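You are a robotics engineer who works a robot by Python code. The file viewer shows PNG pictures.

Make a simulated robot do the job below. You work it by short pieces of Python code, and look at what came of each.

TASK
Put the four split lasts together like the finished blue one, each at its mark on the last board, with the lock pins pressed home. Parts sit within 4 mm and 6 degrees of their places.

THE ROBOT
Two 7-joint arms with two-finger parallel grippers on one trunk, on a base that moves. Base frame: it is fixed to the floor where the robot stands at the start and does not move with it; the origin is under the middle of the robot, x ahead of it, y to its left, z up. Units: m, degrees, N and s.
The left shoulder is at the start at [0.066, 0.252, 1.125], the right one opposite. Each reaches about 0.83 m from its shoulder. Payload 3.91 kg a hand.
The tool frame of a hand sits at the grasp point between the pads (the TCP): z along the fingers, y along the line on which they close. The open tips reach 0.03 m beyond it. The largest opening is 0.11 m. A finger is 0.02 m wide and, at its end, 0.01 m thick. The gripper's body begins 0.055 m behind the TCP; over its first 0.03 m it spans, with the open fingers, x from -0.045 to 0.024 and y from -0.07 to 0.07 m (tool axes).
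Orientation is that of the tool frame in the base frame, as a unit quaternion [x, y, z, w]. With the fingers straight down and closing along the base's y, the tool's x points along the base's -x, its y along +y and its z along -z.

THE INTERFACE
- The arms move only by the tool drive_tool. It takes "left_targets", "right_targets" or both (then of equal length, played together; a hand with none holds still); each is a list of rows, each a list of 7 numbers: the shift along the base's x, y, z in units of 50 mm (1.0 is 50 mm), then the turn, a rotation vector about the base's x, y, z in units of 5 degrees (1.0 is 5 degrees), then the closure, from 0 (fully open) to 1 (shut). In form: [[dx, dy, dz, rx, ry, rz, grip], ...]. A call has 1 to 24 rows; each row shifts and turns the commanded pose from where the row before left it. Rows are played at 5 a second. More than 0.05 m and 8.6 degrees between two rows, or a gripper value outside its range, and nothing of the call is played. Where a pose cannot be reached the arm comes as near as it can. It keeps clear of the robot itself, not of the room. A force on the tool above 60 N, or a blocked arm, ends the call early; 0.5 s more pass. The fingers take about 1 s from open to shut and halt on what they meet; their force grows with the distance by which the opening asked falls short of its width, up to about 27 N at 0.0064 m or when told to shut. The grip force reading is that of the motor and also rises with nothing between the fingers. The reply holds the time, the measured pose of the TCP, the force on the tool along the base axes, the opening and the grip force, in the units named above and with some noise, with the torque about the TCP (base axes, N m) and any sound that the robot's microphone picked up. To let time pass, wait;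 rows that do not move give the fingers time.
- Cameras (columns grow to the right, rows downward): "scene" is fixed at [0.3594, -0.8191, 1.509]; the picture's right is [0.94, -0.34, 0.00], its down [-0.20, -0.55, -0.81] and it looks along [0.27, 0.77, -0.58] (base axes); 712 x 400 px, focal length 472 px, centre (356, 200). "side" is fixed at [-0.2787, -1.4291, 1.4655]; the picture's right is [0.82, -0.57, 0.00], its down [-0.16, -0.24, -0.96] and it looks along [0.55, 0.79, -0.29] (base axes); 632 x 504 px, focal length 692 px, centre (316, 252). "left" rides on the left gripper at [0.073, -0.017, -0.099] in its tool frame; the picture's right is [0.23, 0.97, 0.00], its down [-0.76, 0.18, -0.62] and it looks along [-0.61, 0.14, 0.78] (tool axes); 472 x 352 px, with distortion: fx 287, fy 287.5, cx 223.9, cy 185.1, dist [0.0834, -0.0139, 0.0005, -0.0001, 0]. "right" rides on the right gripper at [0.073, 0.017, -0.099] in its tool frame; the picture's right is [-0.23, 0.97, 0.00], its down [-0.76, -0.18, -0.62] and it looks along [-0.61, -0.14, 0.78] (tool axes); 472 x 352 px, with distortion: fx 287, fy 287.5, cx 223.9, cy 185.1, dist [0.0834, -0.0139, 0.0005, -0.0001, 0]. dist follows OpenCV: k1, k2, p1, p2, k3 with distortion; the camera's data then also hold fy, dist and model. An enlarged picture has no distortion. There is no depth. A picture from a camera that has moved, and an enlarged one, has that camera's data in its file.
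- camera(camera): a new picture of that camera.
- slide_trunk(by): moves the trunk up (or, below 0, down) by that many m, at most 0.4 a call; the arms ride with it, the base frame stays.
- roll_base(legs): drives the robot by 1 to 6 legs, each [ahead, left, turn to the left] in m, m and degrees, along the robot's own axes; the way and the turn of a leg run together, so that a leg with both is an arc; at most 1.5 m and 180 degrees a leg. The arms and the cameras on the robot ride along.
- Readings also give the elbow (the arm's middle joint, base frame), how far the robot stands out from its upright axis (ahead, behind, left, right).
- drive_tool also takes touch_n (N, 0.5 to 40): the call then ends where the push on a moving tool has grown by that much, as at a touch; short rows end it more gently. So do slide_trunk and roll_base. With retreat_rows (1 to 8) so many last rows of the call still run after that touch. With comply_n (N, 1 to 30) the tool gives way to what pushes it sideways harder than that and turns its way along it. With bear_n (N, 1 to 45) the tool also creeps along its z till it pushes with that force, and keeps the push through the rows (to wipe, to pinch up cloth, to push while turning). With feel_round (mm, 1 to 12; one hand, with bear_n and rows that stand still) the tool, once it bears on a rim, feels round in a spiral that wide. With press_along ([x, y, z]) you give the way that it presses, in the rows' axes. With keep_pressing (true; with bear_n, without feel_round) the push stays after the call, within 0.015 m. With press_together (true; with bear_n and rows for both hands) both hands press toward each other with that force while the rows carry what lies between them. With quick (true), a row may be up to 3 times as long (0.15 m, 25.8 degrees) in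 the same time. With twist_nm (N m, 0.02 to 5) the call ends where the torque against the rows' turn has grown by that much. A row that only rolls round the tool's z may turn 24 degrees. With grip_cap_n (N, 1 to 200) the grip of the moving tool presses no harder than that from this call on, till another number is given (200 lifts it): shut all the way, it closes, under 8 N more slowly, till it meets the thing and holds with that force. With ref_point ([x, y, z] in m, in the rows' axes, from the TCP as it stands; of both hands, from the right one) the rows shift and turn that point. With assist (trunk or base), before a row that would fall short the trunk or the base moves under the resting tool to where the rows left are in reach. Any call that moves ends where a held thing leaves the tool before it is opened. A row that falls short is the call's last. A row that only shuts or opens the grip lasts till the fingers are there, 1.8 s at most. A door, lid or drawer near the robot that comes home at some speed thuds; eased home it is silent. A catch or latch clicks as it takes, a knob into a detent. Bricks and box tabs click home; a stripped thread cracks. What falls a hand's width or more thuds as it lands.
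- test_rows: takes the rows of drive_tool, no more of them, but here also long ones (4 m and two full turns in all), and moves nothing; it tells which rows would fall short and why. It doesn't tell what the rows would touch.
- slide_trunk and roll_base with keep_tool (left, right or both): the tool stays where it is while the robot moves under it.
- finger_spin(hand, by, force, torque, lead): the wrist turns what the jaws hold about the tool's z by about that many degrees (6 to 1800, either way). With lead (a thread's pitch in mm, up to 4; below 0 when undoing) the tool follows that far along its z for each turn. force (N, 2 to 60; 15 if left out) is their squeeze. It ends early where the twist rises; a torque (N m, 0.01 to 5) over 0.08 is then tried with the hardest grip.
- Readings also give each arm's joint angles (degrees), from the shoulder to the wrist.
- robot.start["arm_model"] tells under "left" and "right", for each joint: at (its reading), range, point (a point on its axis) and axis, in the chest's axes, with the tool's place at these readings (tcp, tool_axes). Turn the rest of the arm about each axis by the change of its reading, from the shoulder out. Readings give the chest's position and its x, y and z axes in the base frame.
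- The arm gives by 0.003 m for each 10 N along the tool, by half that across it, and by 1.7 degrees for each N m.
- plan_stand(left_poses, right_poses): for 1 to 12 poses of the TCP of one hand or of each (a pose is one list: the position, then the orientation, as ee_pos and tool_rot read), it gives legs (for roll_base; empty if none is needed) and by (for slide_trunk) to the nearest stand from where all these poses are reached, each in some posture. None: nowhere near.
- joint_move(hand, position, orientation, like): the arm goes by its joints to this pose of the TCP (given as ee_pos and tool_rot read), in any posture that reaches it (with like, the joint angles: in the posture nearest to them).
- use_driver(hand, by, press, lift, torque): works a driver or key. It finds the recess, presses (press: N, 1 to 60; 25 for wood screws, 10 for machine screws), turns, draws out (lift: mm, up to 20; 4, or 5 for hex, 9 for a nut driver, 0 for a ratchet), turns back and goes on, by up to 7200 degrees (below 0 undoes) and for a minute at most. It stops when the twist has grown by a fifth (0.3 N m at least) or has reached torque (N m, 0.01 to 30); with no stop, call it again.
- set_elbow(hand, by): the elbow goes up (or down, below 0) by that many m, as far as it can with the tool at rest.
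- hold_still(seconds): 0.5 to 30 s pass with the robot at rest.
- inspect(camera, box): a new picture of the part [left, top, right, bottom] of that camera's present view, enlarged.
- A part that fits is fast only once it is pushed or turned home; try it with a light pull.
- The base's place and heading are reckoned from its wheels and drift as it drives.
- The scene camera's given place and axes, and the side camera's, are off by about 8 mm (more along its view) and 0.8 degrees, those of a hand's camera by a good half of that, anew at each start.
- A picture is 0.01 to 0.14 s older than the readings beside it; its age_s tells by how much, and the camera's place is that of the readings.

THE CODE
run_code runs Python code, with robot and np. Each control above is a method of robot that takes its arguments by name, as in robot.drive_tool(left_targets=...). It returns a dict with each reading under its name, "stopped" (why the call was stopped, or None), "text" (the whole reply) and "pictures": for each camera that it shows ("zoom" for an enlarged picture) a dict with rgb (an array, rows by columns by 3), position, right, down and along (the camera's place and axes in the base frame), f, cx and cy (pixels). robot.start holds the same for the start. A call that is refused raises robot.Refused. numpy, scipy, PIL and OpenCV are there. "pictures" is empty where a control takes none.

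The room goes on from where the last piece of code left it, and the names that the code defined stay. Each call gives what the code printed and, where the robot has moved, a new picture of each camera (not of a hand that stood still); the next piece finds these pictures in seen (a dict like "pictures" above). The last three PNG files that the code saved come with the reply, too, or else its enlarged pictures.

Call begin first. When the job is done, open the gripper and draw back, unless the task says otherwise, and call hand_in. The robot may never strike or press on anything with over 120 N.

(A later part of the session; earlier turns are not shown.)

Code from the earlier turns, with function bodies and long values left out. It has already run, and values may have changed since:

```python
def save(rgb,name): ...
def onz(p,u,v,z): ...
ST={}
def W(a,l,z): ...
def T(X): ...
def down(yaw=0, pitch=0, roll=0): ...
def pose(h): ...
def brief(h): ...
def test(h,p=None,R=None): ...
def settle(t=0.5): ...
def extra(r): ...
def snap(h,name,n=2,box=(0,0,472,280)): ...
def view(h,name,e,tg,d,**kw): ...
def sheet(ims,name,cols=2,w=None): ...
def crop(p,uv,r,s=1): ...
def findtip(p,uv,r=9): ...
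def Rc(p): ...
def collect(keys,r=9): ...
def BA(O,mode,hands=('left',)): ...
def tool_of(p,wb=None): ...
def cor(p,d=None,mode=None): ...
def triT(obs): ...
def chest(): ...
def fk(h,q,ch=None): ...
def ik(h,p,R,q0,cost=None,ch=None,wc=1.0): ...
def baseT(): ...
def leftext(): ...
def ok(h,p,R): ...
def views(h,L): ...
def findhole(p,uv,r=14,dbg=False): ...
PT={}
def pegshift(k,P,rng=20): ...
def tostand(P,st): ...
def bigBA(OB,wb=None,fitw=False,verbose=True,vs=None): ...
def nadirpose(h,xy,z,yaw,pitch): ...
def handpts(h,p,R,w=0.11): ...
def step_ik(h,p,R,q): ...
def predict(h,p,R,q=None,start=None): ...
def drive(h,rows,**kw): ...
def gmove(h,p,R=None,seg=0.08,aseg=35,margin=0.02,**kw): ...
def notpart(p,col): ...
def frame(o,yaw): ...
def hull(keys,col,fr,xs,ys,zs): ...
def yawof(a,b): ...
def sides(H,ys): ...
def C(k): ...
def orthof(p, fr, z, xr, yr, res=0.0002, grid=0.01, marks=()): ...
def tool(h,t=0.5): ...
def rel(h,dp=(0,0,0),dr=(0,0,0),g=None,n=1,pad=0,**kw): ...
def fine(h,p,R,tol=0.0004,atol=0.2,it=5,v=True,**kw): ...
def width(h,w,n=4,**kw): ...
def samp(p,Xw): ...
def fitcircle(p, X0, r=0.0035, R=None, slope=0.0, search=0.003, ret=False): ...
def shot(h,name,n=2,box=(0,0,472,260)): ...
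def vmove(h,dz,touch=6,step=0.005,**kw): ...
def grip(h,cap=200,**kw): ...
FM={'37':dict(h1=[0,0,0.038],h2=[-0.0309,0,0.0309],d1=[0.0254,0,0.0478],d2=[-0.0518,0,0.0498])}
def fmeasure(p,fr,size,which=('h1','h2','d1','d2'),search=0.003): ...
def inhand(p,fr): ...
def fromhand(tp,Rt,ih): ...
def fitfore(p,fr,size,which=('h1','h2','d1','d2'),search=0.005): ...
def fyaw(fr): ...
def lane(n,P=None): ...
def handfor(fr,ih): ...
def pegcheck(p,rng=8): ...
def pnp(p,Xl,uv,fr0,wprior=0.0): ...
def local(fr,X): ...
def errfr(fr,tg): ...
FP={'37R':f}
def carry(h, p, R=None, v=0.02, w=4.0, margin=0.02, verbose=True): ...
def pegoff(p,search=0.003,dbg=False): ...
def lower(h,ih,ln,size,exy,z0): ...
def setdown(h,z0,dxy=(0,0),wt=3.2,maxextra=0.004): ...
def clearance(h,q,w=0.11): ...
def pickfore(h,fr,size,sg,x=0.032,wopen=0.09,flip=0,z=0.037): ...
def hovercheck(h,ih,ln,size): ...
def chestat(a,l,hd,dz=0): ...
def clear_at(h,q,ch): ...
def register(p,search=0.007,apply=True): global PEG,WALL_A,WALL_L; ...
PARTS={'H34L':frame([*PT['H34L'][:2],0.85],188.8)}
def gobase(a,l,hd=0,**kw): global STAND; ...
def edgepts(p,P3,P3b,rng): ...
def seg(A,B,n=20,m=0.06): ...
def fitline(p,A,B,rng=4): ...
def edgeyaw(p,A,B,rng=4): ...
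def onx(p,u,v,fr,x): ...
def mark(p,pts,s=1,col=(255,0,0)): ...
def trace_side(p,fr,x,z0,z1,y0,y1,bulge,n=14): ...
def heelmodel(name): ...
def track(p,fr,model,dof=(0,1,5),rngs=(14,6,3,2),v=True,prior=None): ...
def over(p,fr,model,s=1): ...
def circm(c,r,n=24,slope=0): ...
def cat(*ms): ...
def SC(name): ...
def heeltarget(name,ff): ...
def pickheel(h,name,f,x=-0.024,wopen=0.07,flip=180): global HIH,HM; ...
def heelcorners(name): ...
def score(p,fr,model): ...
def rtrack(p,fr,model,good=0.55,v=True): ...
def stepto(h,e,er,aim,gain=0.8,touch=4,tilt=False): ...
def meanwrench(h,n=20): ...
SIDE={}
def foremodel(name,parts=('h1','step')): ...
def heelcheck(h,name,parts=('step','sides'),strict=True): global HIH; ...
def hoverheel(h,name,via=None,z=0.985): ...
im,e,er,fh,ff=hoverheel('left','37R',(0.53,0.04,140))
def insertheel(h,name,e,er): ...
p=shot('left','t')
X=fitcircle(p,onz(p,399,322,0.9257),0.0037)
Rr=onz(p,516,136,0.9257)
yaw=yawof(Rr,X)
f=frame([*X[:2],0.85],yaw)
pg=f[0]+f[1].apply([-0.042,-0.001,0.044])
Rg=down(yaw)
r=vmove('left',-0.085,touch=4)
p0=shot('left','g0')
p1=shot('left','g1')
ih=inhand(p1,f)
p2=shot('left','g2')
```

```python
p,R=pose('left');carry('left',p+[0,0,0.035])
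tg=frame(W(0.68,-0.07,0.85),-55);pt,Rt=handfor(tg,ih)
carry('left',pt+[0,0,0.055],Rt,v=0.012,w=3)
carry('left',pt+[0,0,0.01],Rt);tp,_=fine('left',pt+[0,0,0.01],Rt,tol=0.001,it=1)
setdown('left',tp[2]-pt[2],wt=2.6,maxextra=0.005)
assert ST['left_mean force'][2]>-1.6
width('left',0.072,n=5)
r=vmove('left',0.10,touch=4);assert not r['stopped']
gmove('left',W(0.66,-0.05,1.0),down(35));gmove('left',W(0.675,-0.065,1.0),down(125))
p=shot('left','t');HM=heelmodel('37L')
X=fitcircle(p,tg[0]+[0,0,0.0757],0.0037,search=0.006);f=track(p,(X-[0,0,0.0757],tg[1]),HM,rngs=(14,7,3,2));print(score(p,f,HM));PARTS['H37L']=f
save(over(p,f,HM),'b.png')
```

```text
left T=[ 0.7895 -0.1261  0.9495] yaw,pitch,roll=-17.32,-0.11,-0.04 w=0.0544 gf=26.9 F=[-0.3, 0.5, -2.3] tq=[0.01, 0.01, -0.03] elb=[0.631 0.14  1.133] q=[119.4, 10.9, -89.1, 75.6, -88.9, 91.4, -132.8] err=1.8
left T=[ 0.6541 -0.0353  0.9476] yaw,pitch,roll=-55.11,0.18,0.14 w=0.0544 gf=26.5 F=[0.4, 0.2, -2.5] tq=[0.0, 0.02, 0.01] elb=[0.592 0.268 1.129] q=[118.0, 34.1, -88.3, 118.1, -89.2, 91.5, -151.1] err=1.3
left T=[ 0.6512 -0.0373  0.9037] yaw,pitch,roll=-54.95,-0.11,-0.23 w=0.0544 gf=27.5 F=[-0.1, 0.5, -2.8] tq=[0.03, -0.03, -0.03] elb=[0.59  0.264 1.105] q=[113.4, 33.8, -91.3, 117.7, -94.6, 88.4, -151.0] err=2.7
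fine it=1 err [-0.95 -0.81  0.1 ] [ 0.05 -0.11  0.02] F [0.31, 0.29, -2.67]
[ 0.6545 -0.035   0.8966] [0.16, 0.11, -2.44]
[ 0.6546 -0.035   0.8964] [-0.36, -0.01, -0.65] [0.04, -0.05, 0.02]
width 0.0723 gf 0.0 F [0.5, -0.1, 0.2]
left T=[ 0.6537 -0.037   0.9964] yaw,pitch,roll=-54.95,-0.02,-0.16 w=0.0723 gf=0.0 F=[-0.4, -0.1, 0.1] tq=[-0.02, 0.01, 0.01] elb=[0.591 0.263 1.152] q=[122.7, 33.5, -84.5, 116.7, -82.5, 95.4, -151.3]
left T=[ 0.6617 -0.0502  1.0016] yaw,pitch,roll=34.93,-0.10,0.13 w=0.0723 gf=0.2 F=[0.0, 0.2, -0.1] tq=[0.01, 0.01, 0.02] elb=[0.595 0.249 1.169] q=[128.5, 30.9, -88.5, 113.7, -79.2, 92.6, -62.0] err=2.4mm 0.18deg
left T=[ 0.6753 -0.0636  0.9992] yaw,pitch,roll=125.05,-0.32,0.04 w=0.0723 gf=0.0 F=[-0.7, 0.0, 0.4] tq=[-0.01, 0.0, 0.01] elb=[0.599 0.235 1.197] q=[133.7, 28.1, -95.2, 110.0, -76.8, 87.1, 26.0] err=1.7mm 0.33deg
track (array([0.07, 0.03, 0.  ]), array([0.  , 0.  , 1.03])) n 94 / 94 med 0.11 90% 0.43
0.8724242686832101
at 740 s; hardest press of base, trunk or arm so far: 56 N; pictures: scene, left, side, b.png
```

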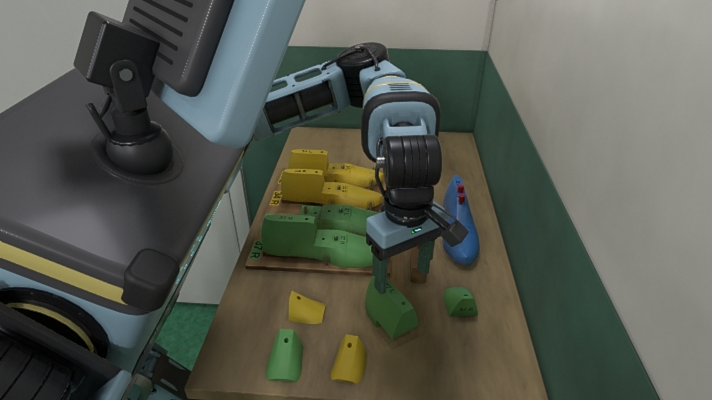

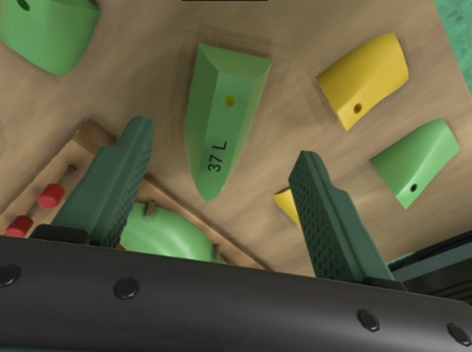

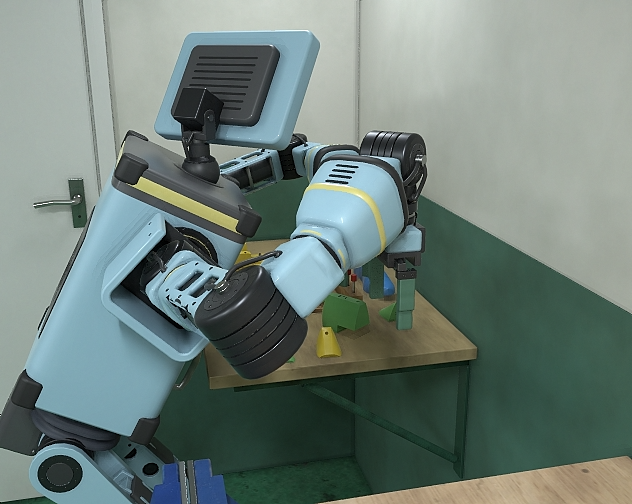

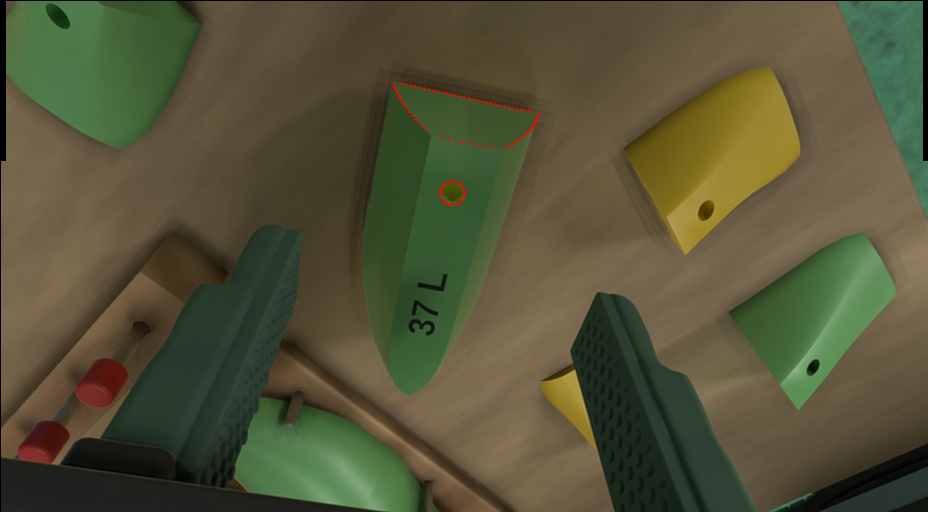

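```python
gmove('left',W(0.66,0.0,1.04),down(130))
gobase(0.12,-0.11)
width('left',0.11)
gmove('left',W(0.52,0.19,1.03),down(180))
p=shot('left','t');register(p)
FP['37L']=track(p,lane('37L'),foremodel('37L',('h1','d1','h2','step')),rngs=(8,4,2));print(errfr(FP['37L'],lane('37L')))
gmove('left',W(0.675,-0.065,1.0),down(126))
p=shot('left','t');f=PARTS['H37L']
X=fitcircle(p,f[0]+[0,0,0.0757],0.0037,search=0.004);f=track(p,(X-[0,0,0.0757],f[1]),HM,rngs=(7,3,2));print(score(p,f,HM));PARTS['H37L']=f
assert score(p,f,HM)>0.6
pickheel('left','37L',f,x=-0.038,wopen=0.072)
```

```text
left T=[ 0.6592 -0.0002  1.0399] yaw,pitch,roll=129.71,0.30,0.36 w=0.0723 gf=0.0 F=[-0.8, 0.2, -0.3] tq=[-0.01, 0.02, -0.03] elb=[0.56  0.292 1.213] q=[136.1, 38.9, -93.2, 115.7, -73.1, 91.6, 26.2] err=0.9mm 0.56deg
base [ 0.1191 -0.1138  0.4   ] stand 8 [0.514, 0.294, 0.502, 0.644]
width 0.1099 gf 0.0 F [0.3, 0.5, -1.1]
left T=[0.5195 0.1907 1.0323] yaw,pitch,roll=179.93,0.18,-0.32 w=0.1099 gf=0.0 F=[0.4, 0.8, -0.2] tq=[-0.02, 0.01, 0.01] elb=[0.333 0.434 1.184] q=[140.8, 66.8, -98.6, 124.8, -75.3, 95.7, 58.0] err=2.5mm 0.37deg
register [0, 1, 2, 3, 4, 5] t mm [ 2.1  -1.55] deg 0.176 res 0.39
track (array([-0.46,  0.42,  0.  ]), array([ 0.  ,  0.  , -0.14])) n 94 / 94 med 0.21 90% 0.44
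(array([-0.46,  0.42,  0.  ]), array([ 0.  ,  0.  , -0.14]))
left T=[ 0.6738 -0.0668  0.999 ] yaw,pitch,roll=126.27,-0.02,-0.16 w=0.1099 gf=0.0 F=[0.1, 0.2, 0.5] tq=[0.03, 0.0, 0.04] elb=[0.512 0.195 1.18 ] q=[127.6, 14.9, -94.3, 78.7, -80.2, 90.3, 9.8] err=2.4mm 0.31deg
track (array([ 0.02, -0.  ,  0.  ]), array([ 0.  ,  0.  , -0.28])) n 90 / 94 med 0.1 90% 0.48
0.8457365070718809
left T=[ 0.6592 -0.0417  0.9881] yaw,pitch,roll=125.95,-0.18,-0.14 w=0.1099 gf=0.1 F=[-0.3, -0.6, 0.1] tq=[-0.01, 0.01, -0.02] elb=[0.507 0.223 1.18 ] q=[127.0, 20.0, -94.7, 86.2, -81.2, 89.0, 11.7] err=2.9mm 0.23deg
width 0.0718 gf 0.0 F [0.2, 0.2, 0.7]
fine it=1 err [ 0.82  0.55 -0.3 ] [-0.01 -0.35 -0.06] F [0.25, -0.04, 0.01]
left T=[ 0.6554 -0.0442  0.9332] yaw,pitch,roll=125.95,0.20,0.30 w=0.0718 gf=0.0 F=[0.9, -0.1, -0.5] tq=[0.01, 0.02, 0.0] elb=[0.51  0.224 1.148] q=[122.0, 20.0, -97.1, 87.2, -85.2, 84.7, 12.6]
track (array([-0.35,  0.87,  0.  ]), array([0.  , 0.  , 0.09])) n 93 / 94 med 0.15 90% 0.63
track (array([0.14, 0.17, 0.62]), array([ 0.04, -0.01, -0.1 ])) n 94 / 94 med 0.17 90% 0.31
track (array([-0.49, -0.09,  0.  ]), array([ 0. ,  0. , -0.1])) n 93 / 94 med 0.17 90% 0.61
track (array([0.09, 0.12, 0.2 ]), array([ 0.07, -0.03, -0.08])) n 93 / 94 med 0.14 90% 0.36
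tcp in part [-0.0374 -0.0029  0.0532] [-0.0375 -0.003   0.053 ]
width 0.0535 gf 26.6 F [-0.15, 0.0, 0.02] tq [-0.01, 0.03, 0.01]
track (array([-0.12, -2.11,  0.  ]), array([ 0.  ,  0.  , -0.37])) n 93 / 94 med 0.21 90% 0.6
track (array([0.1 , 0.16, 0.21]), array([ 0.09, -0.03, -0.09])) n 93 / 94 med 0.13 90% 0.31
[0.31, -0.58, -2.85] [0.0, -0.02, -0.03] 0.0535
track (array([ 0.01, -0.  ,  0.01]), array([ 0.  , -0.03,  0.01])) n 93 / 94 med 0.12 90% 0.33
at 767 s; hardest press of base, trunk or arm so far: 56 N; pictures: scene, right, left, side, a.png
```

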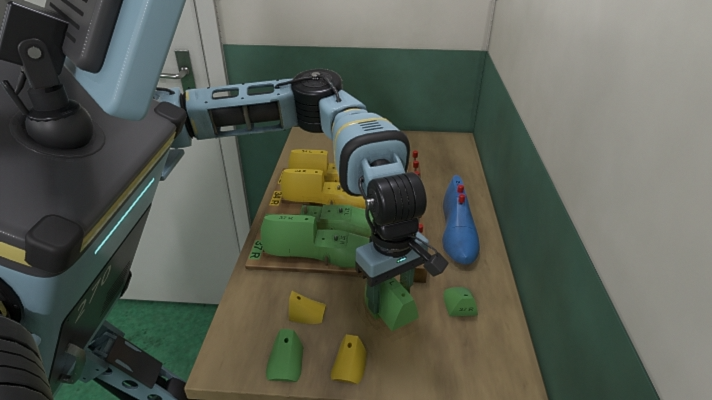

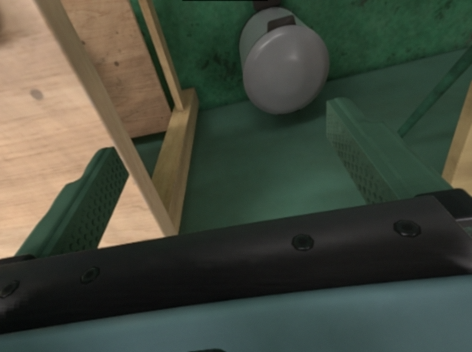

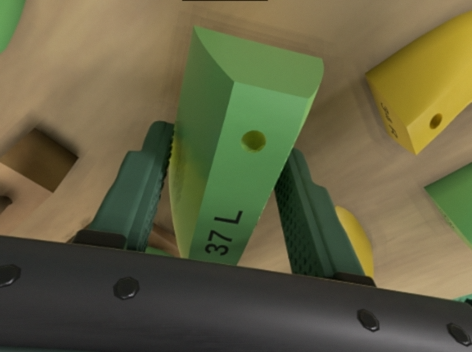

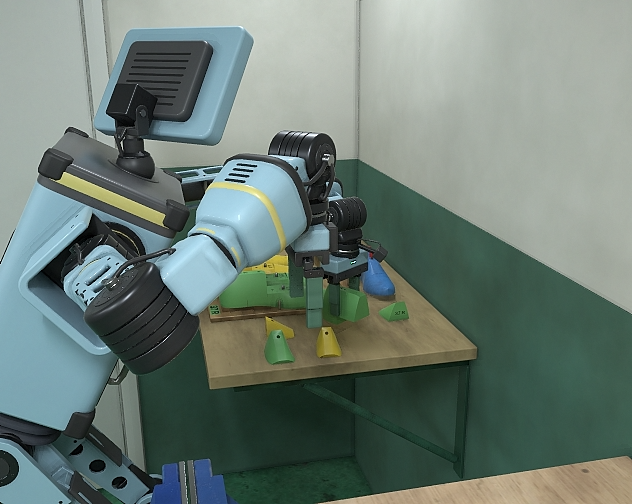

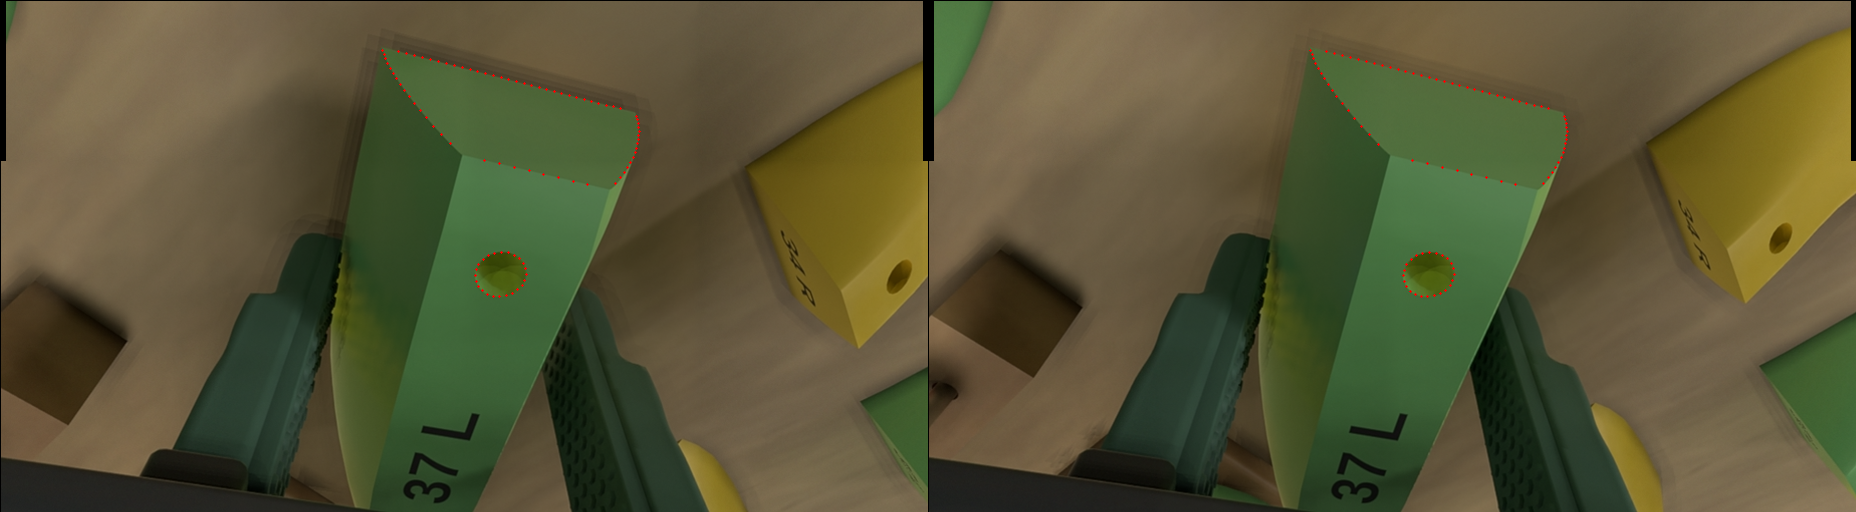

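```python
im,e,er,fh,ff=hoverheel('left','37L',(0.58,0.16,175),z=1.025);save(im,'c.png')
assert np.abs(e[:2]).max()<4
print(insertheel('left','37L',e,er))
save(robot.inspect(camera='scene',box=[245,170,405,260])['pictures']['zoom']['rgb'],'b.png')
```

```text
left T=[ 0.6574 -0.0428  1.0266] yaw,pitch,roll=125.95,0.20,0.30 w=0.0535 gf=26.8 F=[-0.5, 0.1, -1.6] tq=[0.0, 0.04, 0.01] elb=[0.503 0.222 1.196] q=[130.5, 19.5, -92.7, 84.4, -77.9, 92.8, 10.9] err=2.6
left T=[0.5816 0.1593 1.025 ] yaw,pitch,roll=175.01,-0.00,0.00 w=0.0535 gf=26.8 F=[-0.2, 0.7, -2.9] tq=[-0.02, -0.02, 0.0] elb=[0.387 0.398 1.184] q=[132.7, 56.1, -94.2, 112.5, -78.7, 94.6, 51.7] err=1.8
left T=[0.4581 0.2071 1.0263] yaw,pitch,roll=-179.38,0.52,0.33 w=0.0535 gf=26.8 F=[0.3, 0.0, -2.8] tq=[0.01, 0.03, -0.03] elb=[0.282 0.457 1.167] q=[133.6, 77.1, -90.4, 136.6, -75.2, 98.1, 61.2] err=1.6
left T=[0.4556 0.2046 0.9585] yaw,pitch,roll=-179.49,0.07,0.25 w=0.0535 gf=27.2 F=[0.1, -1.1, -3.0] tq=[-0.02, -0.01, 0.02] elb=[0.281 0.46  1.137] q=[127.2, 78.6, -94.7, 139.5, -85.2, 91.4, 61.4] err=2.5
fine it=1 err [ 0.57 -1.07 -0.57] [ 0.02 -0.25 -0.14] F [-0.26, -0.07, -2.27]
rtrack score 0.93 (array([0.09, 0.06, 0.03]), array([ 0.09, -0.25,  0.01]))
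  ERR at dowel [-2.28 -0.31 34.43] rot [0.07 0.   0.24] fore [0.57 1.35] -0.09 0.71 {} F [0.05, -0.07, -2.57] w 0.0535
rtrack score 0.93 (array([0.02, 0.01, 0.01]), array([ 0.01, -0.03,  0.  ]))
  ERR at dowel [-1.48  0.44 29.16] rot [0.06 0.03 0.25] fore [ 0.4 -0.5] -0.13 0.78 {} F [0.08, -0.12, -2.73] w 0.0535
rtrack score 0.95 (array([0.05, 0.04, 0.03]), array([ 0.03, -0.05, -0.04]))
  ERR at dowel [-0.12  0.5  23.39] rot [ 0.11  0.05 -0.3 ] fore [0.2  0.09] -0.13 0.76 {} F [0.11, -0.22, -2.46] w 0.0535
rtrack score 0.95 (array([-0.01, -0.01, -0.01]), array([ 0.  , -0.02,  0.02]))
  ERR at dowel [-0.84 -0.51 17.34] rot [ 0.14  0.07 -0.29] fore [-0.12 -0.33] -0.12 0.75 {} F [0.05, -0.04, -2.47] w 0.0535
rtrack score 0.95 (array([-0.01, -0.03,  0.01]), array([-0.02, -0.05,  0.02]))
  ERR at dowel [ 0.23  0.1  10.74] rot [ 0.16 -0.04  0.18] fore [-1.31 -0.23] -0.09 0.8 {} F [-0.07, 0.37, -2.75] w 0.0535
  ERR at dowel [-0.23  0.2   2.68] rot [ 0.15 -0.06  0.28] fore [0.03 0.73] -0.21 0.72 {} F [-0.24, -0.01, -2.46] w 0.0535
  >> stopped in row 5 (left hand): the force on the tool changed by as much as was asked; the commanded pose now lies on the row's line, as far along as the tool got ["stopped in row 5 (left hand): the force on the tool changed by as much as was asked; the commanded pose now lies on the row's line, as far along as the tool got"]
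  ERR at dowel [0.26 0.76 1.52] rot [ 0.09 -0.12  0.31] fore [-2.02  0.  ] -0.21 0.81 {} F [0.12, 0.07, -2.88] w 0.0535
(True, array([0.2559, 0.7637, 1.5249]), array([ 0.09, -0.12,  0.31]))
at 795 s; hardest press of base, trunk or arm so far: 56 N; pictures: scene, left, side, c.png, a.png, b.png
```

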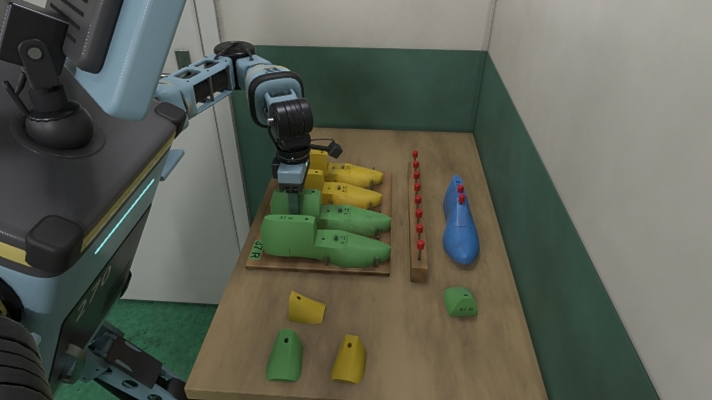

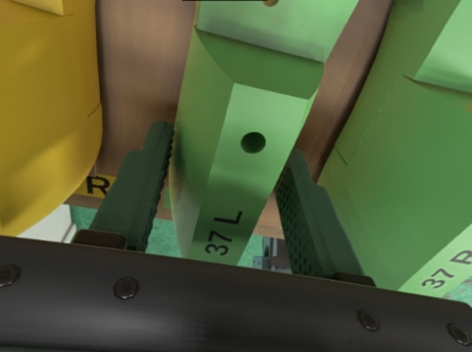

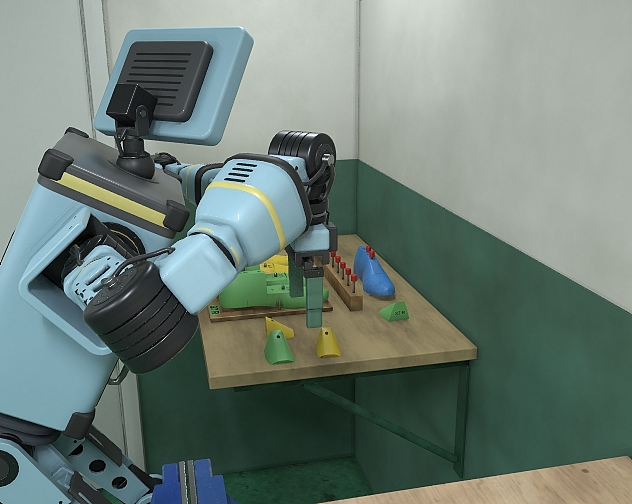

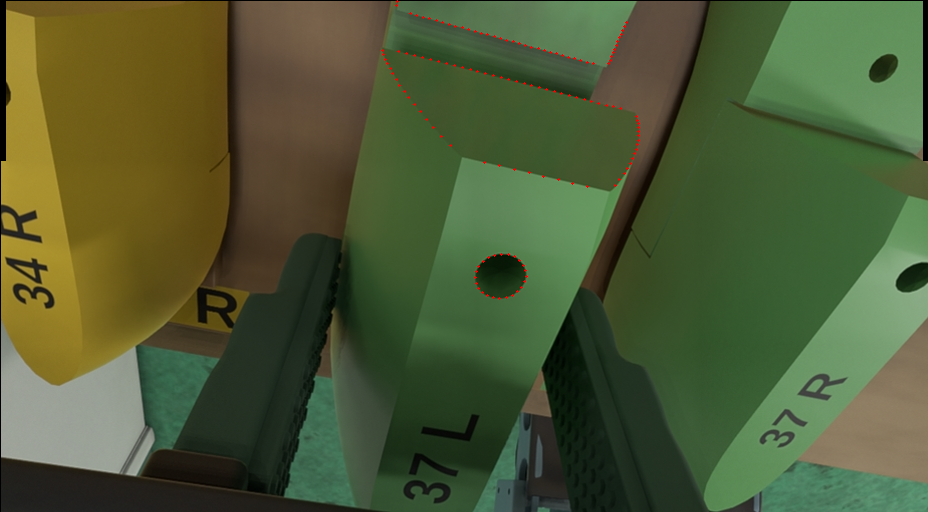

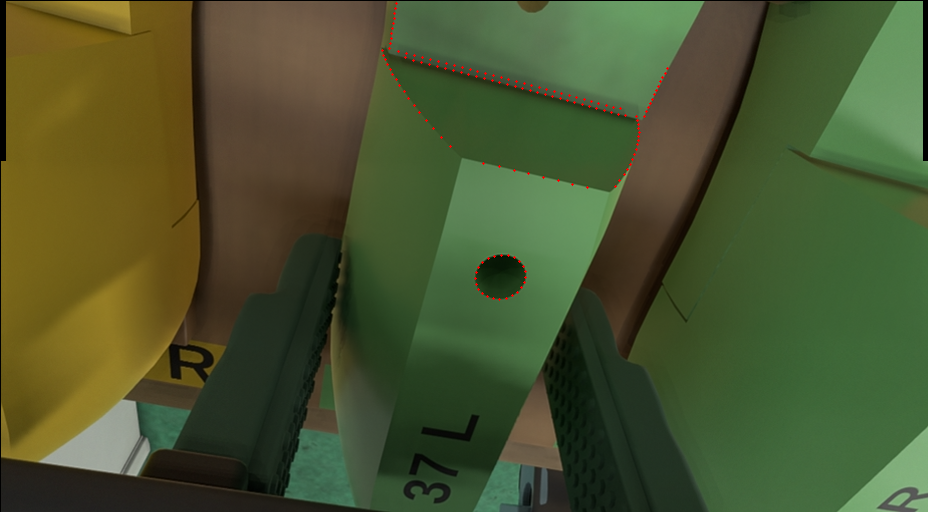

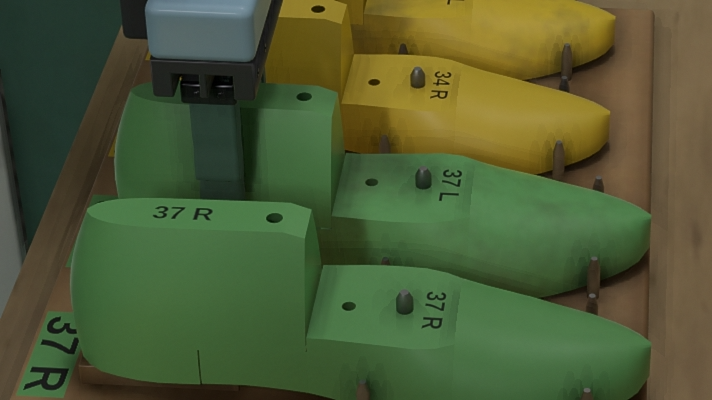

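```python
width('left',0.064,n=4)
r=vmove('left',0.085,touch=5,step=0.005)
width('left',0.11)
def status(p,names):
    for n in names:
        FP[n]=track(p,FP[n],foremodel(n,('h1','d1')),rngs=(8,4,2),v=False);s=score(p,FP[n],foremodel(n,('h1','d1')))
        tg=heeltarget(n,FP[n]);X,r,e=fitcircle(p,tg[0]+[0,0,0.0688*SC(n)],0.0037,ret=True)
        print(n,'fore',errfr(FP[n],lane(n)),round(s,2),'heel hole',(1000*local(tg,X))[:2].round(2),r,e)
gmove('left',W(0.53,0.17,1.03),down(180))
p=shot('left','t');register(p);status(p,['37R','37L']);save(p['rgb'],'a.png')
gmove('left',W(0.53,0.33,1.03),down(180))
p=shot('left','t');register(p);status(p,['34R','34L']);save(p['rgb'],'b.png')
save(robot.inspect(camera='scene',box=[245,170,405,260])['pictures']['zoom']['rgb'],'c.png')
```

```text
width 0.0644 gf 0.1 F [0.3, 0.9, -0.1]
left T=[0.4576 0.2065 1.0127] yaw,pitch,roll=-179.49,0.43,0.20 w=0.0644 gf=0.1 F=[0.0, -0.2, -1.1] tq=[0.01, -0.04, 0.0] elb=[0.286 0.458 1.147] q=[130.5, 77.5, -86.4, 137.2, -75.8, 98.7, 61.6]
width 0.1099 gf 0.0 F [0.5, 0.9, -0.1]
left T=[0.5291 0.1719 1.0305] yaw,pitch,roll=-179.85,-0.16,0.20 w=0.1099 gf=0.1 F=[0.4, -1.1, -0.1] tq=[-0.01, -0.02, 0.01] elb=[0.361 0.424 1.168] q=[129.7, 63.5, -86.7, 123.6, -77.6, 98.4, 61.5] err=2.2mm 0.30deg
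register [0, 1, 2, 3, 4] t mm [0.05 0.48] deg -0.004 res 0.36
37R fore (array([-1.03, -0.76,  0.  ]), array([ 0.  ,  0.  , -0.64])) 0.93 heel hole [-0.39 -0.33] 3.65 0.036
37L fore (array([-2.07,  0.72,  0.  ]), array([ 0. ,  0. , -0.3])) 0.95 heel hole [-0.2   0.61] 3.66 0.036
left T=[0.5315 0.3322 1.0299] yaw,pitch,roll=179.81,0.07,0.25 w=0.1099 gf=0.0 F=[-0.5, -0.5, 0.5] tq=[-0.01, 0.02, -0.03] elb=[0.265 0.462 1.142] q=[126.5, 81.5, -83.5, 112.5, -82.5, 103.8, 31.8] err=2.7mm 0.32deg
register [3, 4, 5, 6, 7] t mm [-0.1  -0.33] deg -0.137 res 0.15
34R fore (array([-0.39,  0.16,  0.  ]), array([ 0.  ,  0.  , -0.85])) 0.95 heel hole [ 0.14 -0.52] 3.64 0.035
34L fore (array([0.  , 0.04, 0.  ]), array([ 0.  ,  0.  , -0.25])) 0.93 heel hole [-0.24 -0.13] 3.66 0.02
at 806 s; hardest press of base, trunk or arm so far: 56 N; pictures: scene, left, side, a.png, b.png, c.png
```

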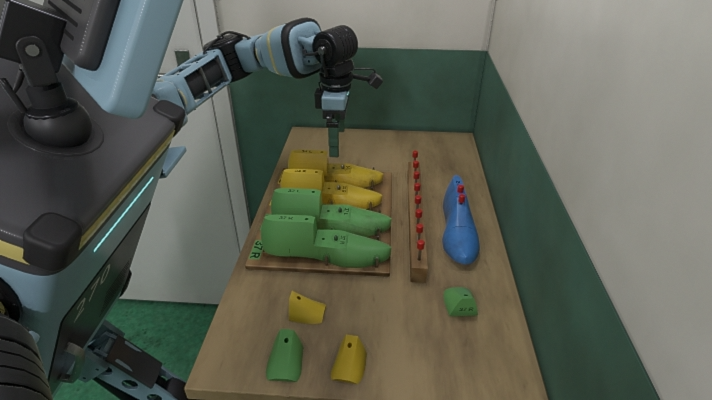

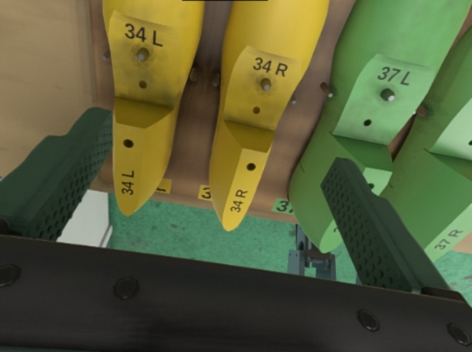

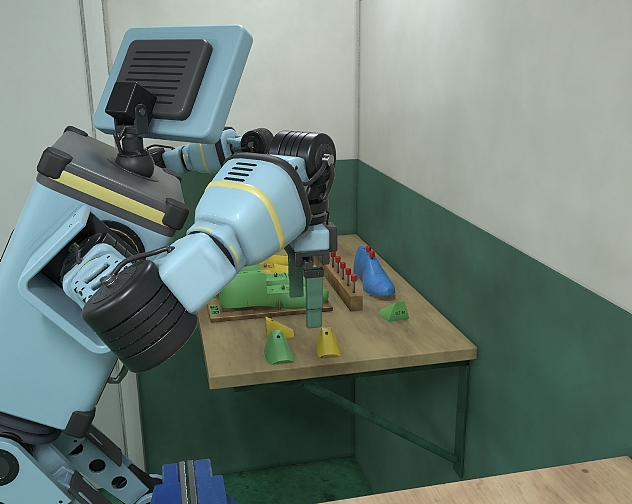

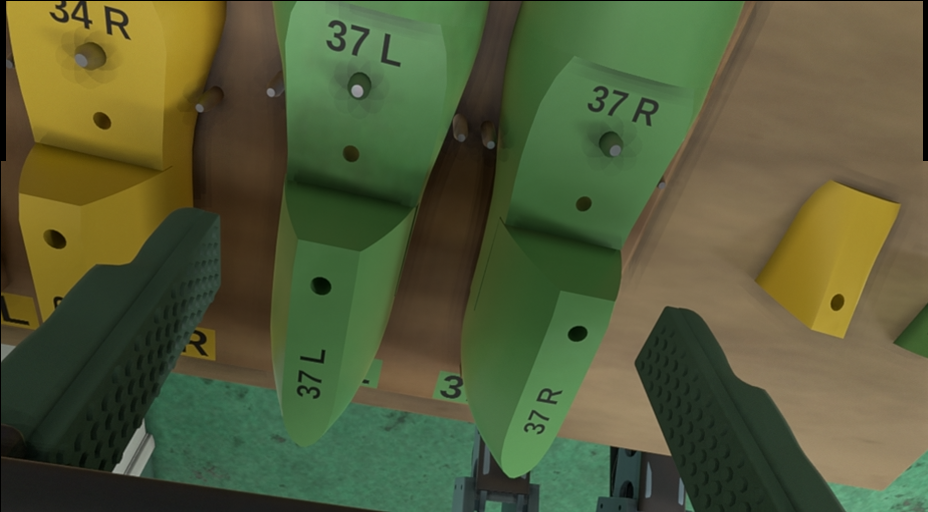

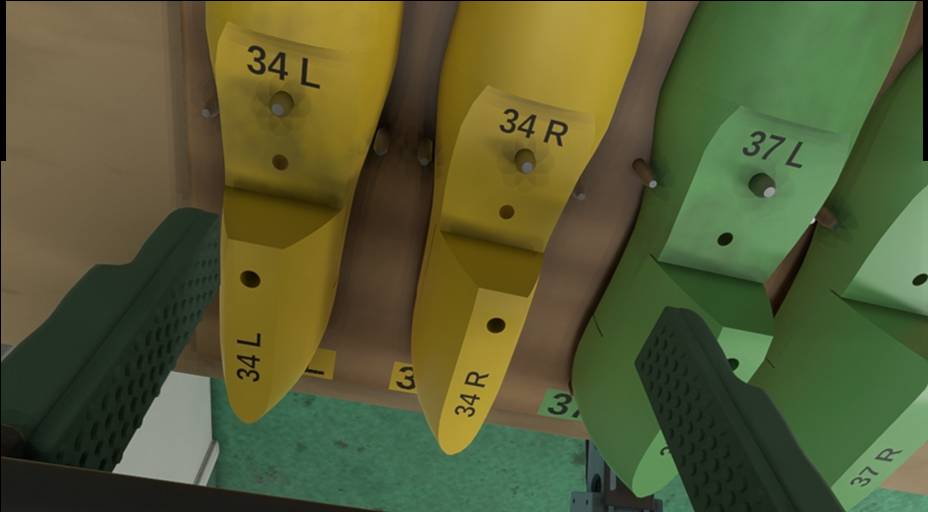

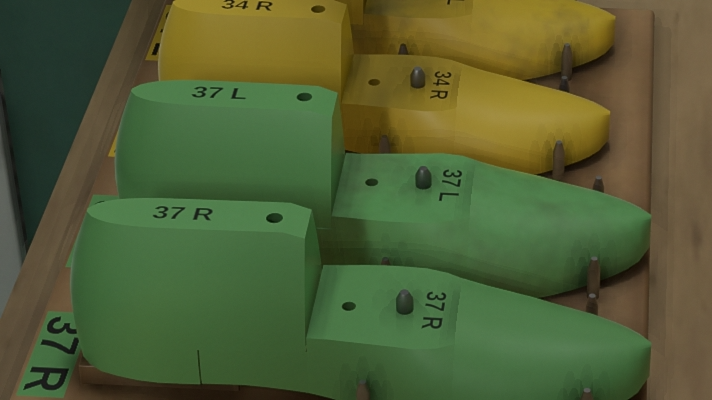

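```python
gmove('left',W(0.55,0.10,1.03),down(180));gmove('left',W(0.535,-0.03,0.975),down(180))
pa=shot('left','I34La',3,(70,0,400,240))
gmove('left',W(0.565,-0.03,0.935),down(180,10))
pb=shot('left','I34Lb',3,(70,0,400,240))
sheet([pa,pb],'a.png')
```

```text
left T=[0.5538 0.0995 1.0299] yaw,pitch,roll=-179.60,-0.36,0.05 w=0.1099 gf=0.0 F=[-0.4, 0.4, -0.4] tq=[0.01, 0.02, 0.02] elb=[0.42  0.375 1.176] q=[126.6, 49.8, -86.0, 118.4, -79.3, 96.9, 69.8] err=3.8mm 0.54deg
left T=[ 0.5336 -0.0268  0.9747] yaw,pitch,roll=179.82,0.13,-0.09 w=0.1099 gf=0.0 F=[0.2, 0.4, 0.7] tq=[0.0, -0.05, 0.01] elb=[0.492 0.274 1.157] q=[122.4, 29.6, -88.9, 116.5, -84.4, 91.3, 86.9] err=3.5mm 0.25deg
left T=[ 0.5659 -0.0299  0.9366] yaw,pitch,roll=179.68,10.30,0.54 w=0.1099 gf=0.1 F=[0.0, 0.3, 0.9] tq=[-0.03, 0.03, 0.0] elb=[0.496 0.263 1.123] q=[117.0, 26.9, -90.2, 103.0, -80.6, 91.7, 76.1] err=1.8mm 0.65deg
at 814 s; hardest press of base, trunk or arm so far: 56 N; pictures: scene, left, side, a.png
```

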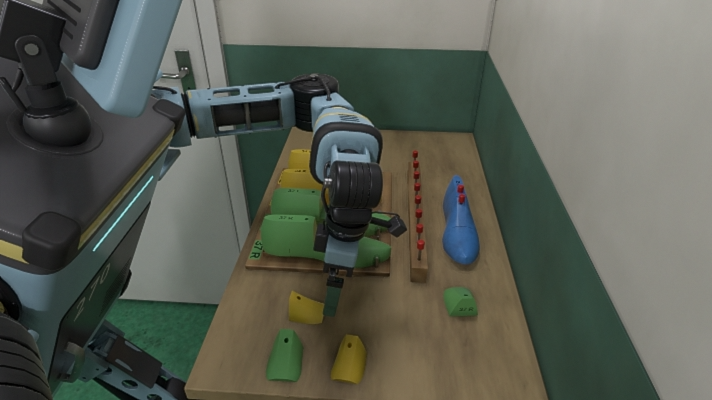

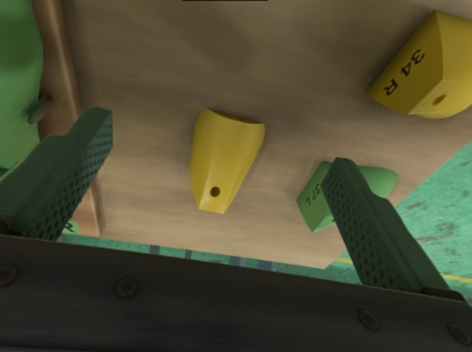

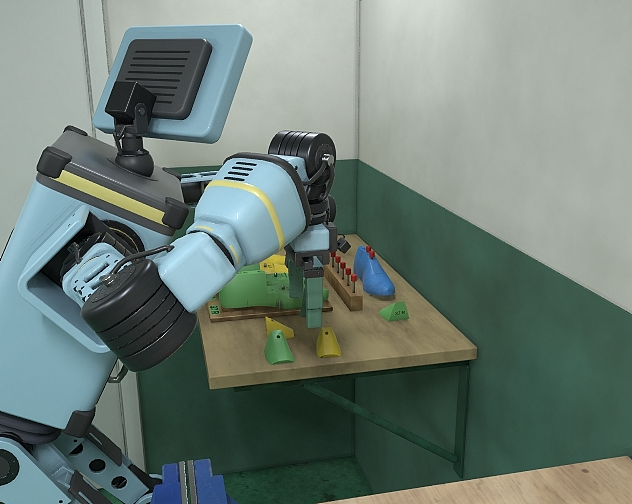

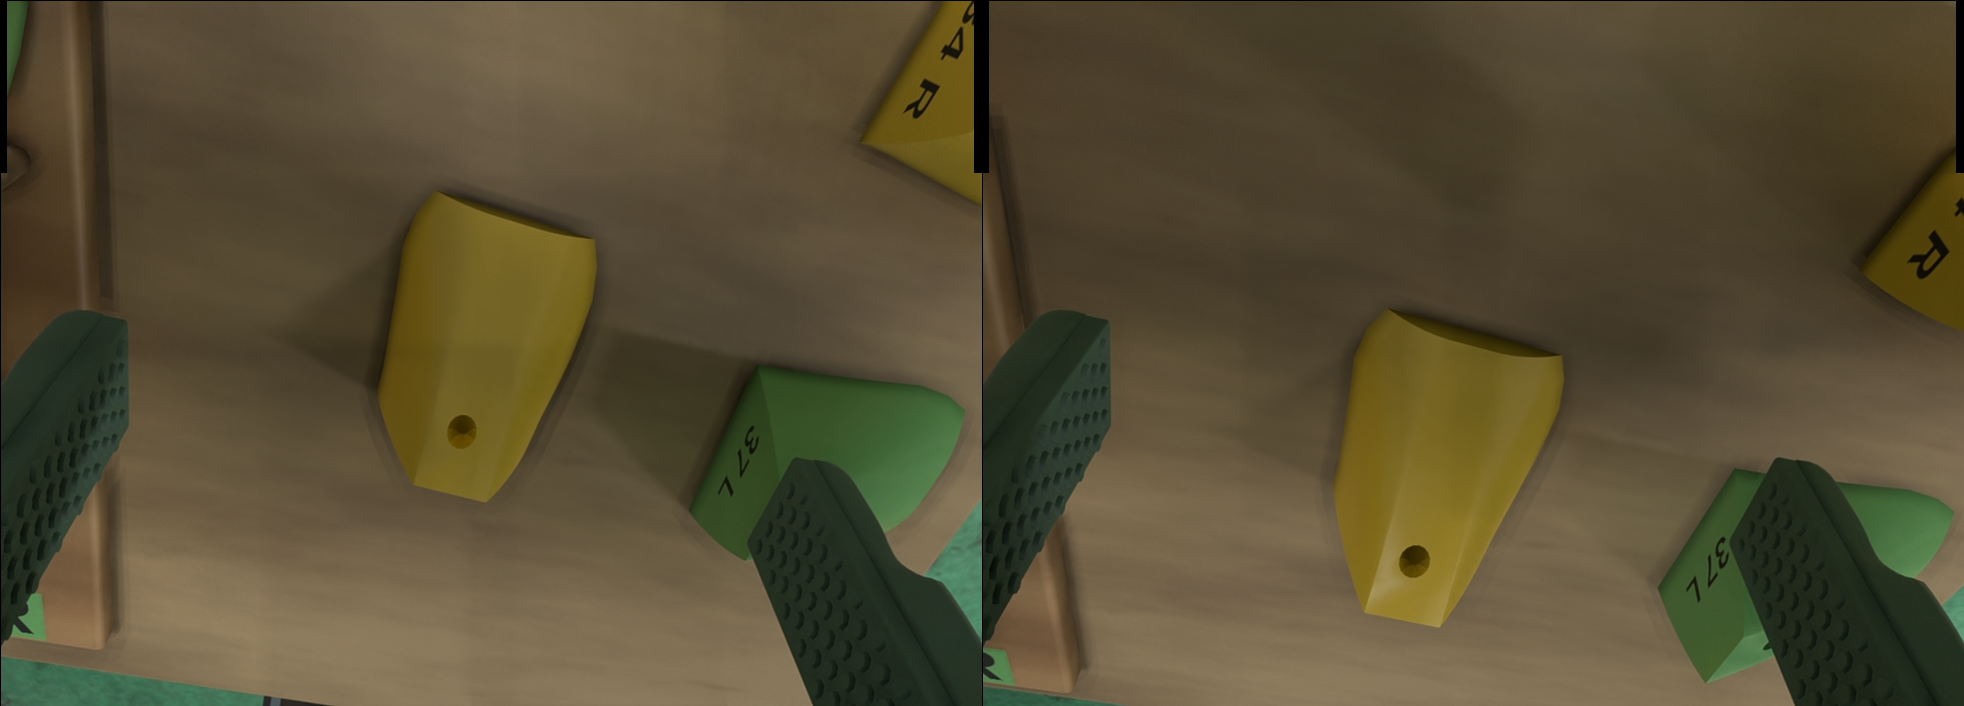

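```python
import inspect as _insp
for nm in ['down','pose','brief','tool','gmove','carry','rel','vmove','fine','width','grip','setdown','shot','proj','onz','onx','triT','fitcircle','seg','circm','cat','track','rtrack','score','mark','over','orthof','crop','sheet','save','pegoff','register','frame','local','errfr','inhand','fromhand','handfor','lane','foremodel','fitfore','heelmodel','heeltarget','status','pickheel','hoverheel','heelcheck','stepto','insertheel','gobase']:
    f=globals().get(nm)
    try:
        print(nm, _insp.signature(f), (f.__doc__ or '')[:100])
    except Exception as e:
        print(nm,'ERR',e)
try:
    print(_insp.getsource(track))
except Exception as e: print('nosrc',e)
print(brief('left'))
print({k:np.round(v,4) for k,v in PT.items()})
print(FM)
print(FP)
```

```text
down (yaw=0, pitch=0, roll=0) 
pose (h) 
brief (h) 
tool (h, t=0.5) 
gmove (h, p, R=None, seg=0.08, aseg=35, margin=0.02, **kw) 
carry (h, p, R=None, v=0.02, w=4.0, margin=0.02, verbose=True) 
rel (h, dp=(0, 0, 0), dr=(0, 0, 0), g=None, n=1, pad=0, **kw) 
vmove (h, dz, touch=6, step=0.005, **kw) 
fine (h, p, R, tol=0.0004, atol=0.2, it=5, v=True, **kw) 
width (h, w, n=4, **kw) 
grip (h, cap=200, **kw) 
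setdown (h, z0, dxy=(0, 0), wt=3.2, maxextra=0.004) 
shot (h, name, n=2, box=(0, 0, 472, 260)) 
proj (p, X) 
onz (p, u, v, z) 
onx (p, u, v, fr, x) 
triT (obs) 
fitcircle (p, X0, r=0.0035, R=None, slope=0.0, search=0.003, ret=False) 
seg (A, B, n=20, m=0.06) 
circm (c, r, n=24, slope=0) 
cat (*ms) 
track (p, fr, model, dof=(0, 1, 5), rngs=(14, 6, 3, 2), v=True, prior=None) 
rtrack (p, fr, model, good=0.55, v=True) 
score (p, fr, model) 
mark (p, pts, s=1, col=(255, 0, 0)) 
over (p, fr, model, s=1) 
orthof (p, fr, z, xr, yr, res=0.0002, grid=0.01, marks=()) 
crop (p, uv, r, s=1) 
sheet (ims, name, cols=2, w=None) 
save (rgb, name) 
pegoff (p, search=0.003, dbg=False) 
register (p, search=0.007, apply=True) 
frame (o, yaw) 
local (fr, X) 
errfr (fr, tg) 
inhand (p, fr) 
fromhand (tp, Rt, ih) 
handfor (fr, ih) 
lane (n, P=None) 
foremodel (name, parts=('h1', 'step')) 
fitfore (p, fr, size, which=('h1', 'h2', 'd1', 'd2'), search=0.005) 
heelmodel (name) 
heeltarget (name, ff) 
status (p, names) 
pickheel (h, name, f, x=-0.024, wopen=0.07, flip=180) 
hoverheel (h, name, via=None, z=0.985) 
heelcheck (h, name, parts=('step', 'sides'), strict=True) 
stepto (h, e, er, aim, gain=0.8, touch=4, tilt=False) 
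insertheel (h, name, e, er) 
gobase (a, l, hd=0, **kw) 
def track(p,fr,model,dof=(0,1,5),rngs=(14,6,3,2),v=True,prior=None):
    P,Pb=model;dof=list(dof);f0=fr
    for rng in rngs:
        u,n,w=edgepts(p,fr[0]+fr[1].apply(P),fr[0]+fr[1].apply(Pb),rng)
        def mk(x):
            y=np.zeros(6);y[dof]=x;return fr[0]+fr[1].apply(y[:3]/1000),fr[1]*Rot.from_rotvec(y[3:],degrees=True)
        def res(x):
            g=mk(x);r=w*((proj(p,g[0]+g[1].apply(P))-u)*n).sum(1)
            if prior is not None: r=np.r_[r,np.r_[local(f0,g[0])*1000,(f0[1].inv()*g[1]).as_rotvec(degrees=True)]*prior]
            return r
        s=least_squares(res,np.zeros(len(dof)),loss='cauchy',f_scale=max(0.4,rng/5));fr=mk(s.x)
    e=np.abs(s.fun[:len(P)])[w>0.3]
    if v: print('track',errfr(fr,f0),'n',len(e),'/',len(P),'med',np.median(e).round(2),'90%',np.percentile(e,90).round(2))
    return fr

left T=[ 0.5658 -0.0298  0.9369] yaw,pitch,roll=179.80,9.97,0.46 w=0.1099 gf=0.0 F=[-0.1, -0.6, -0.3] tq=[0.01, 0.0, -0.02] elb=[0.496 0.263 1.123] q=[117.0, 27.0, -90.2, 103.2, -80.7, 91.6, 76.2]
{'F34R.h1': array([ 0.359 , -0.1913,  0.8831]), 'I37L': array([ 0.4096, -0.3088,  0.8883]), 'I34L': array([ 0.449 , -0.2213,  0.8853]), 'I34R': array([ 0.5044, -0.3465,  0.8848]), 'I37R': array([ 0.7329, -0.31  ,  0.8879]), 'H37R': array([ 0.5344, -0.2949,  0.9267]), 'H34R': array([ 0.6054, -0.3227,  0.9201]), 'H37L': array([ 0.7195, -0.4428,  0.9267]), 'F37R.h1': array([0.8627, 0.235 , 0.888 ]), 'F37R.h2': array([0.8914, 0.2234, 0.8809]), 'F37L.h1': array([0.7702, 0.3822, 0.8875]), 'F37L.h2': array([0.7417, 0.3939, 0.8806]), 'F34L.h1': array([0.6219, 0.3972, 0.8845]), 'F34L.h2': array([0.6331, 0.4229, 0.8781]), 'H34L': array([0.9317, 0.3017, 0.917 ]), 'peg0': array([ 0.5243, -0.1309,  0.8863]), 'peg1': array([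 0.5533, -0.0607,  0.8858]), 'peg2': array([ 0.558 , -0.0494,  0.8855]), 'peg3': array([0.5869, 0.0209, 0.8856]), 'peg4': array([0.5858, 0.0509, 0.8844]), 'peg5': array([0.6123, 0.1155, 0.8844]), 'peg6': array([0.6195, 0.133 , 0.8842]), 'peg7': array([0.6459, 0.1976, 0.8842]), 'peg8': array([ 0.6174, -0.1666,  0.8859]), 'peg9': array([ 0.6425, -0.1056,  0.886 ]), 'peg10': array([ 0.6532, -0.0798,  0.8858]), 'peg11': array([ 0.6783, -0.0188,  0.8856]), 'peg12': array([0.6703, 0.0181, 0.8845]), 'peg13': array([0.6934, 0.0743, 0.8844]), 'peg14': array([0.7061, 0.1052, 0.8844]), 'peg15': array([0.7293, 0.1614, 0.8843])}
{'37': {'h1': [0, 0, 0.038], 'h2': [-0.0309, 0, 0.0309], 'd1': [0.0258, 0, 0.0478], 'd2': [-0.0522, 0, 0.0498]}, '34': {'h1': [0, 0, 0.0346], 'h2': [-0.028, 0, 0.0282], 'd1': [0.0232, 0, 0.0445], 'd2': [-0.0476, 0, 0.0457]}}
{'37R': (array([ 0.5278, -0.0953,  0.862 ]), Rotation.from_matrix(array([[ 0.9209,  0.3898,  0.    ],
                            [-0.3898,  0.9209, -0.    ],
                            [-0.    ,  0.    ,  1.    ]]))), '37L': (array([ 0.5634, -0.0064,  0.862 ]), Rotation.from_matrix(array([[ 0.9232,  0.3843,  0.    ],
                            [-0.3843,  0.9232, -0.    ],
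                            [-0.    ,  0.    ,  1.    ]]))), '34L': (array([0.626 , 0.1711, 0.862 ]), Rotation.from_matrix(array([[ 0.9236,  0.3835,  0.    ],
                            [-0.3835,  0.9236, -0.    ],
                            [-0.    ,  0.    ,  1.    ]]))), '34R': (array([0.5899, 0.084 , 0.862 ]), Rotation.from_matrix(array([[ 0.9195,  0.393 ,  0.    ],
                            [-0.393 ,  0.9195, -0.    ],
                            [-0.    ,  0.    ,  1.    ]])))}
at 814 s; hardest press of base, trunk or arm so far: 56 N; pictures: none, as the robot has not moved
```

```python
print(SIDE)
save(pa['rgb'],'pa.png');save(pb['rgb'],'pb.png')
```

```text
{-1: array([35.3539, -1.6046, -0.0709, -0.0243]), 1: array([-76.3578,   0.3979,   0.0717,   0.03  ])}
at 814 s; hardest press of base, trunk or arm so far: 56 N; pictures: pa.png, pb.png
```

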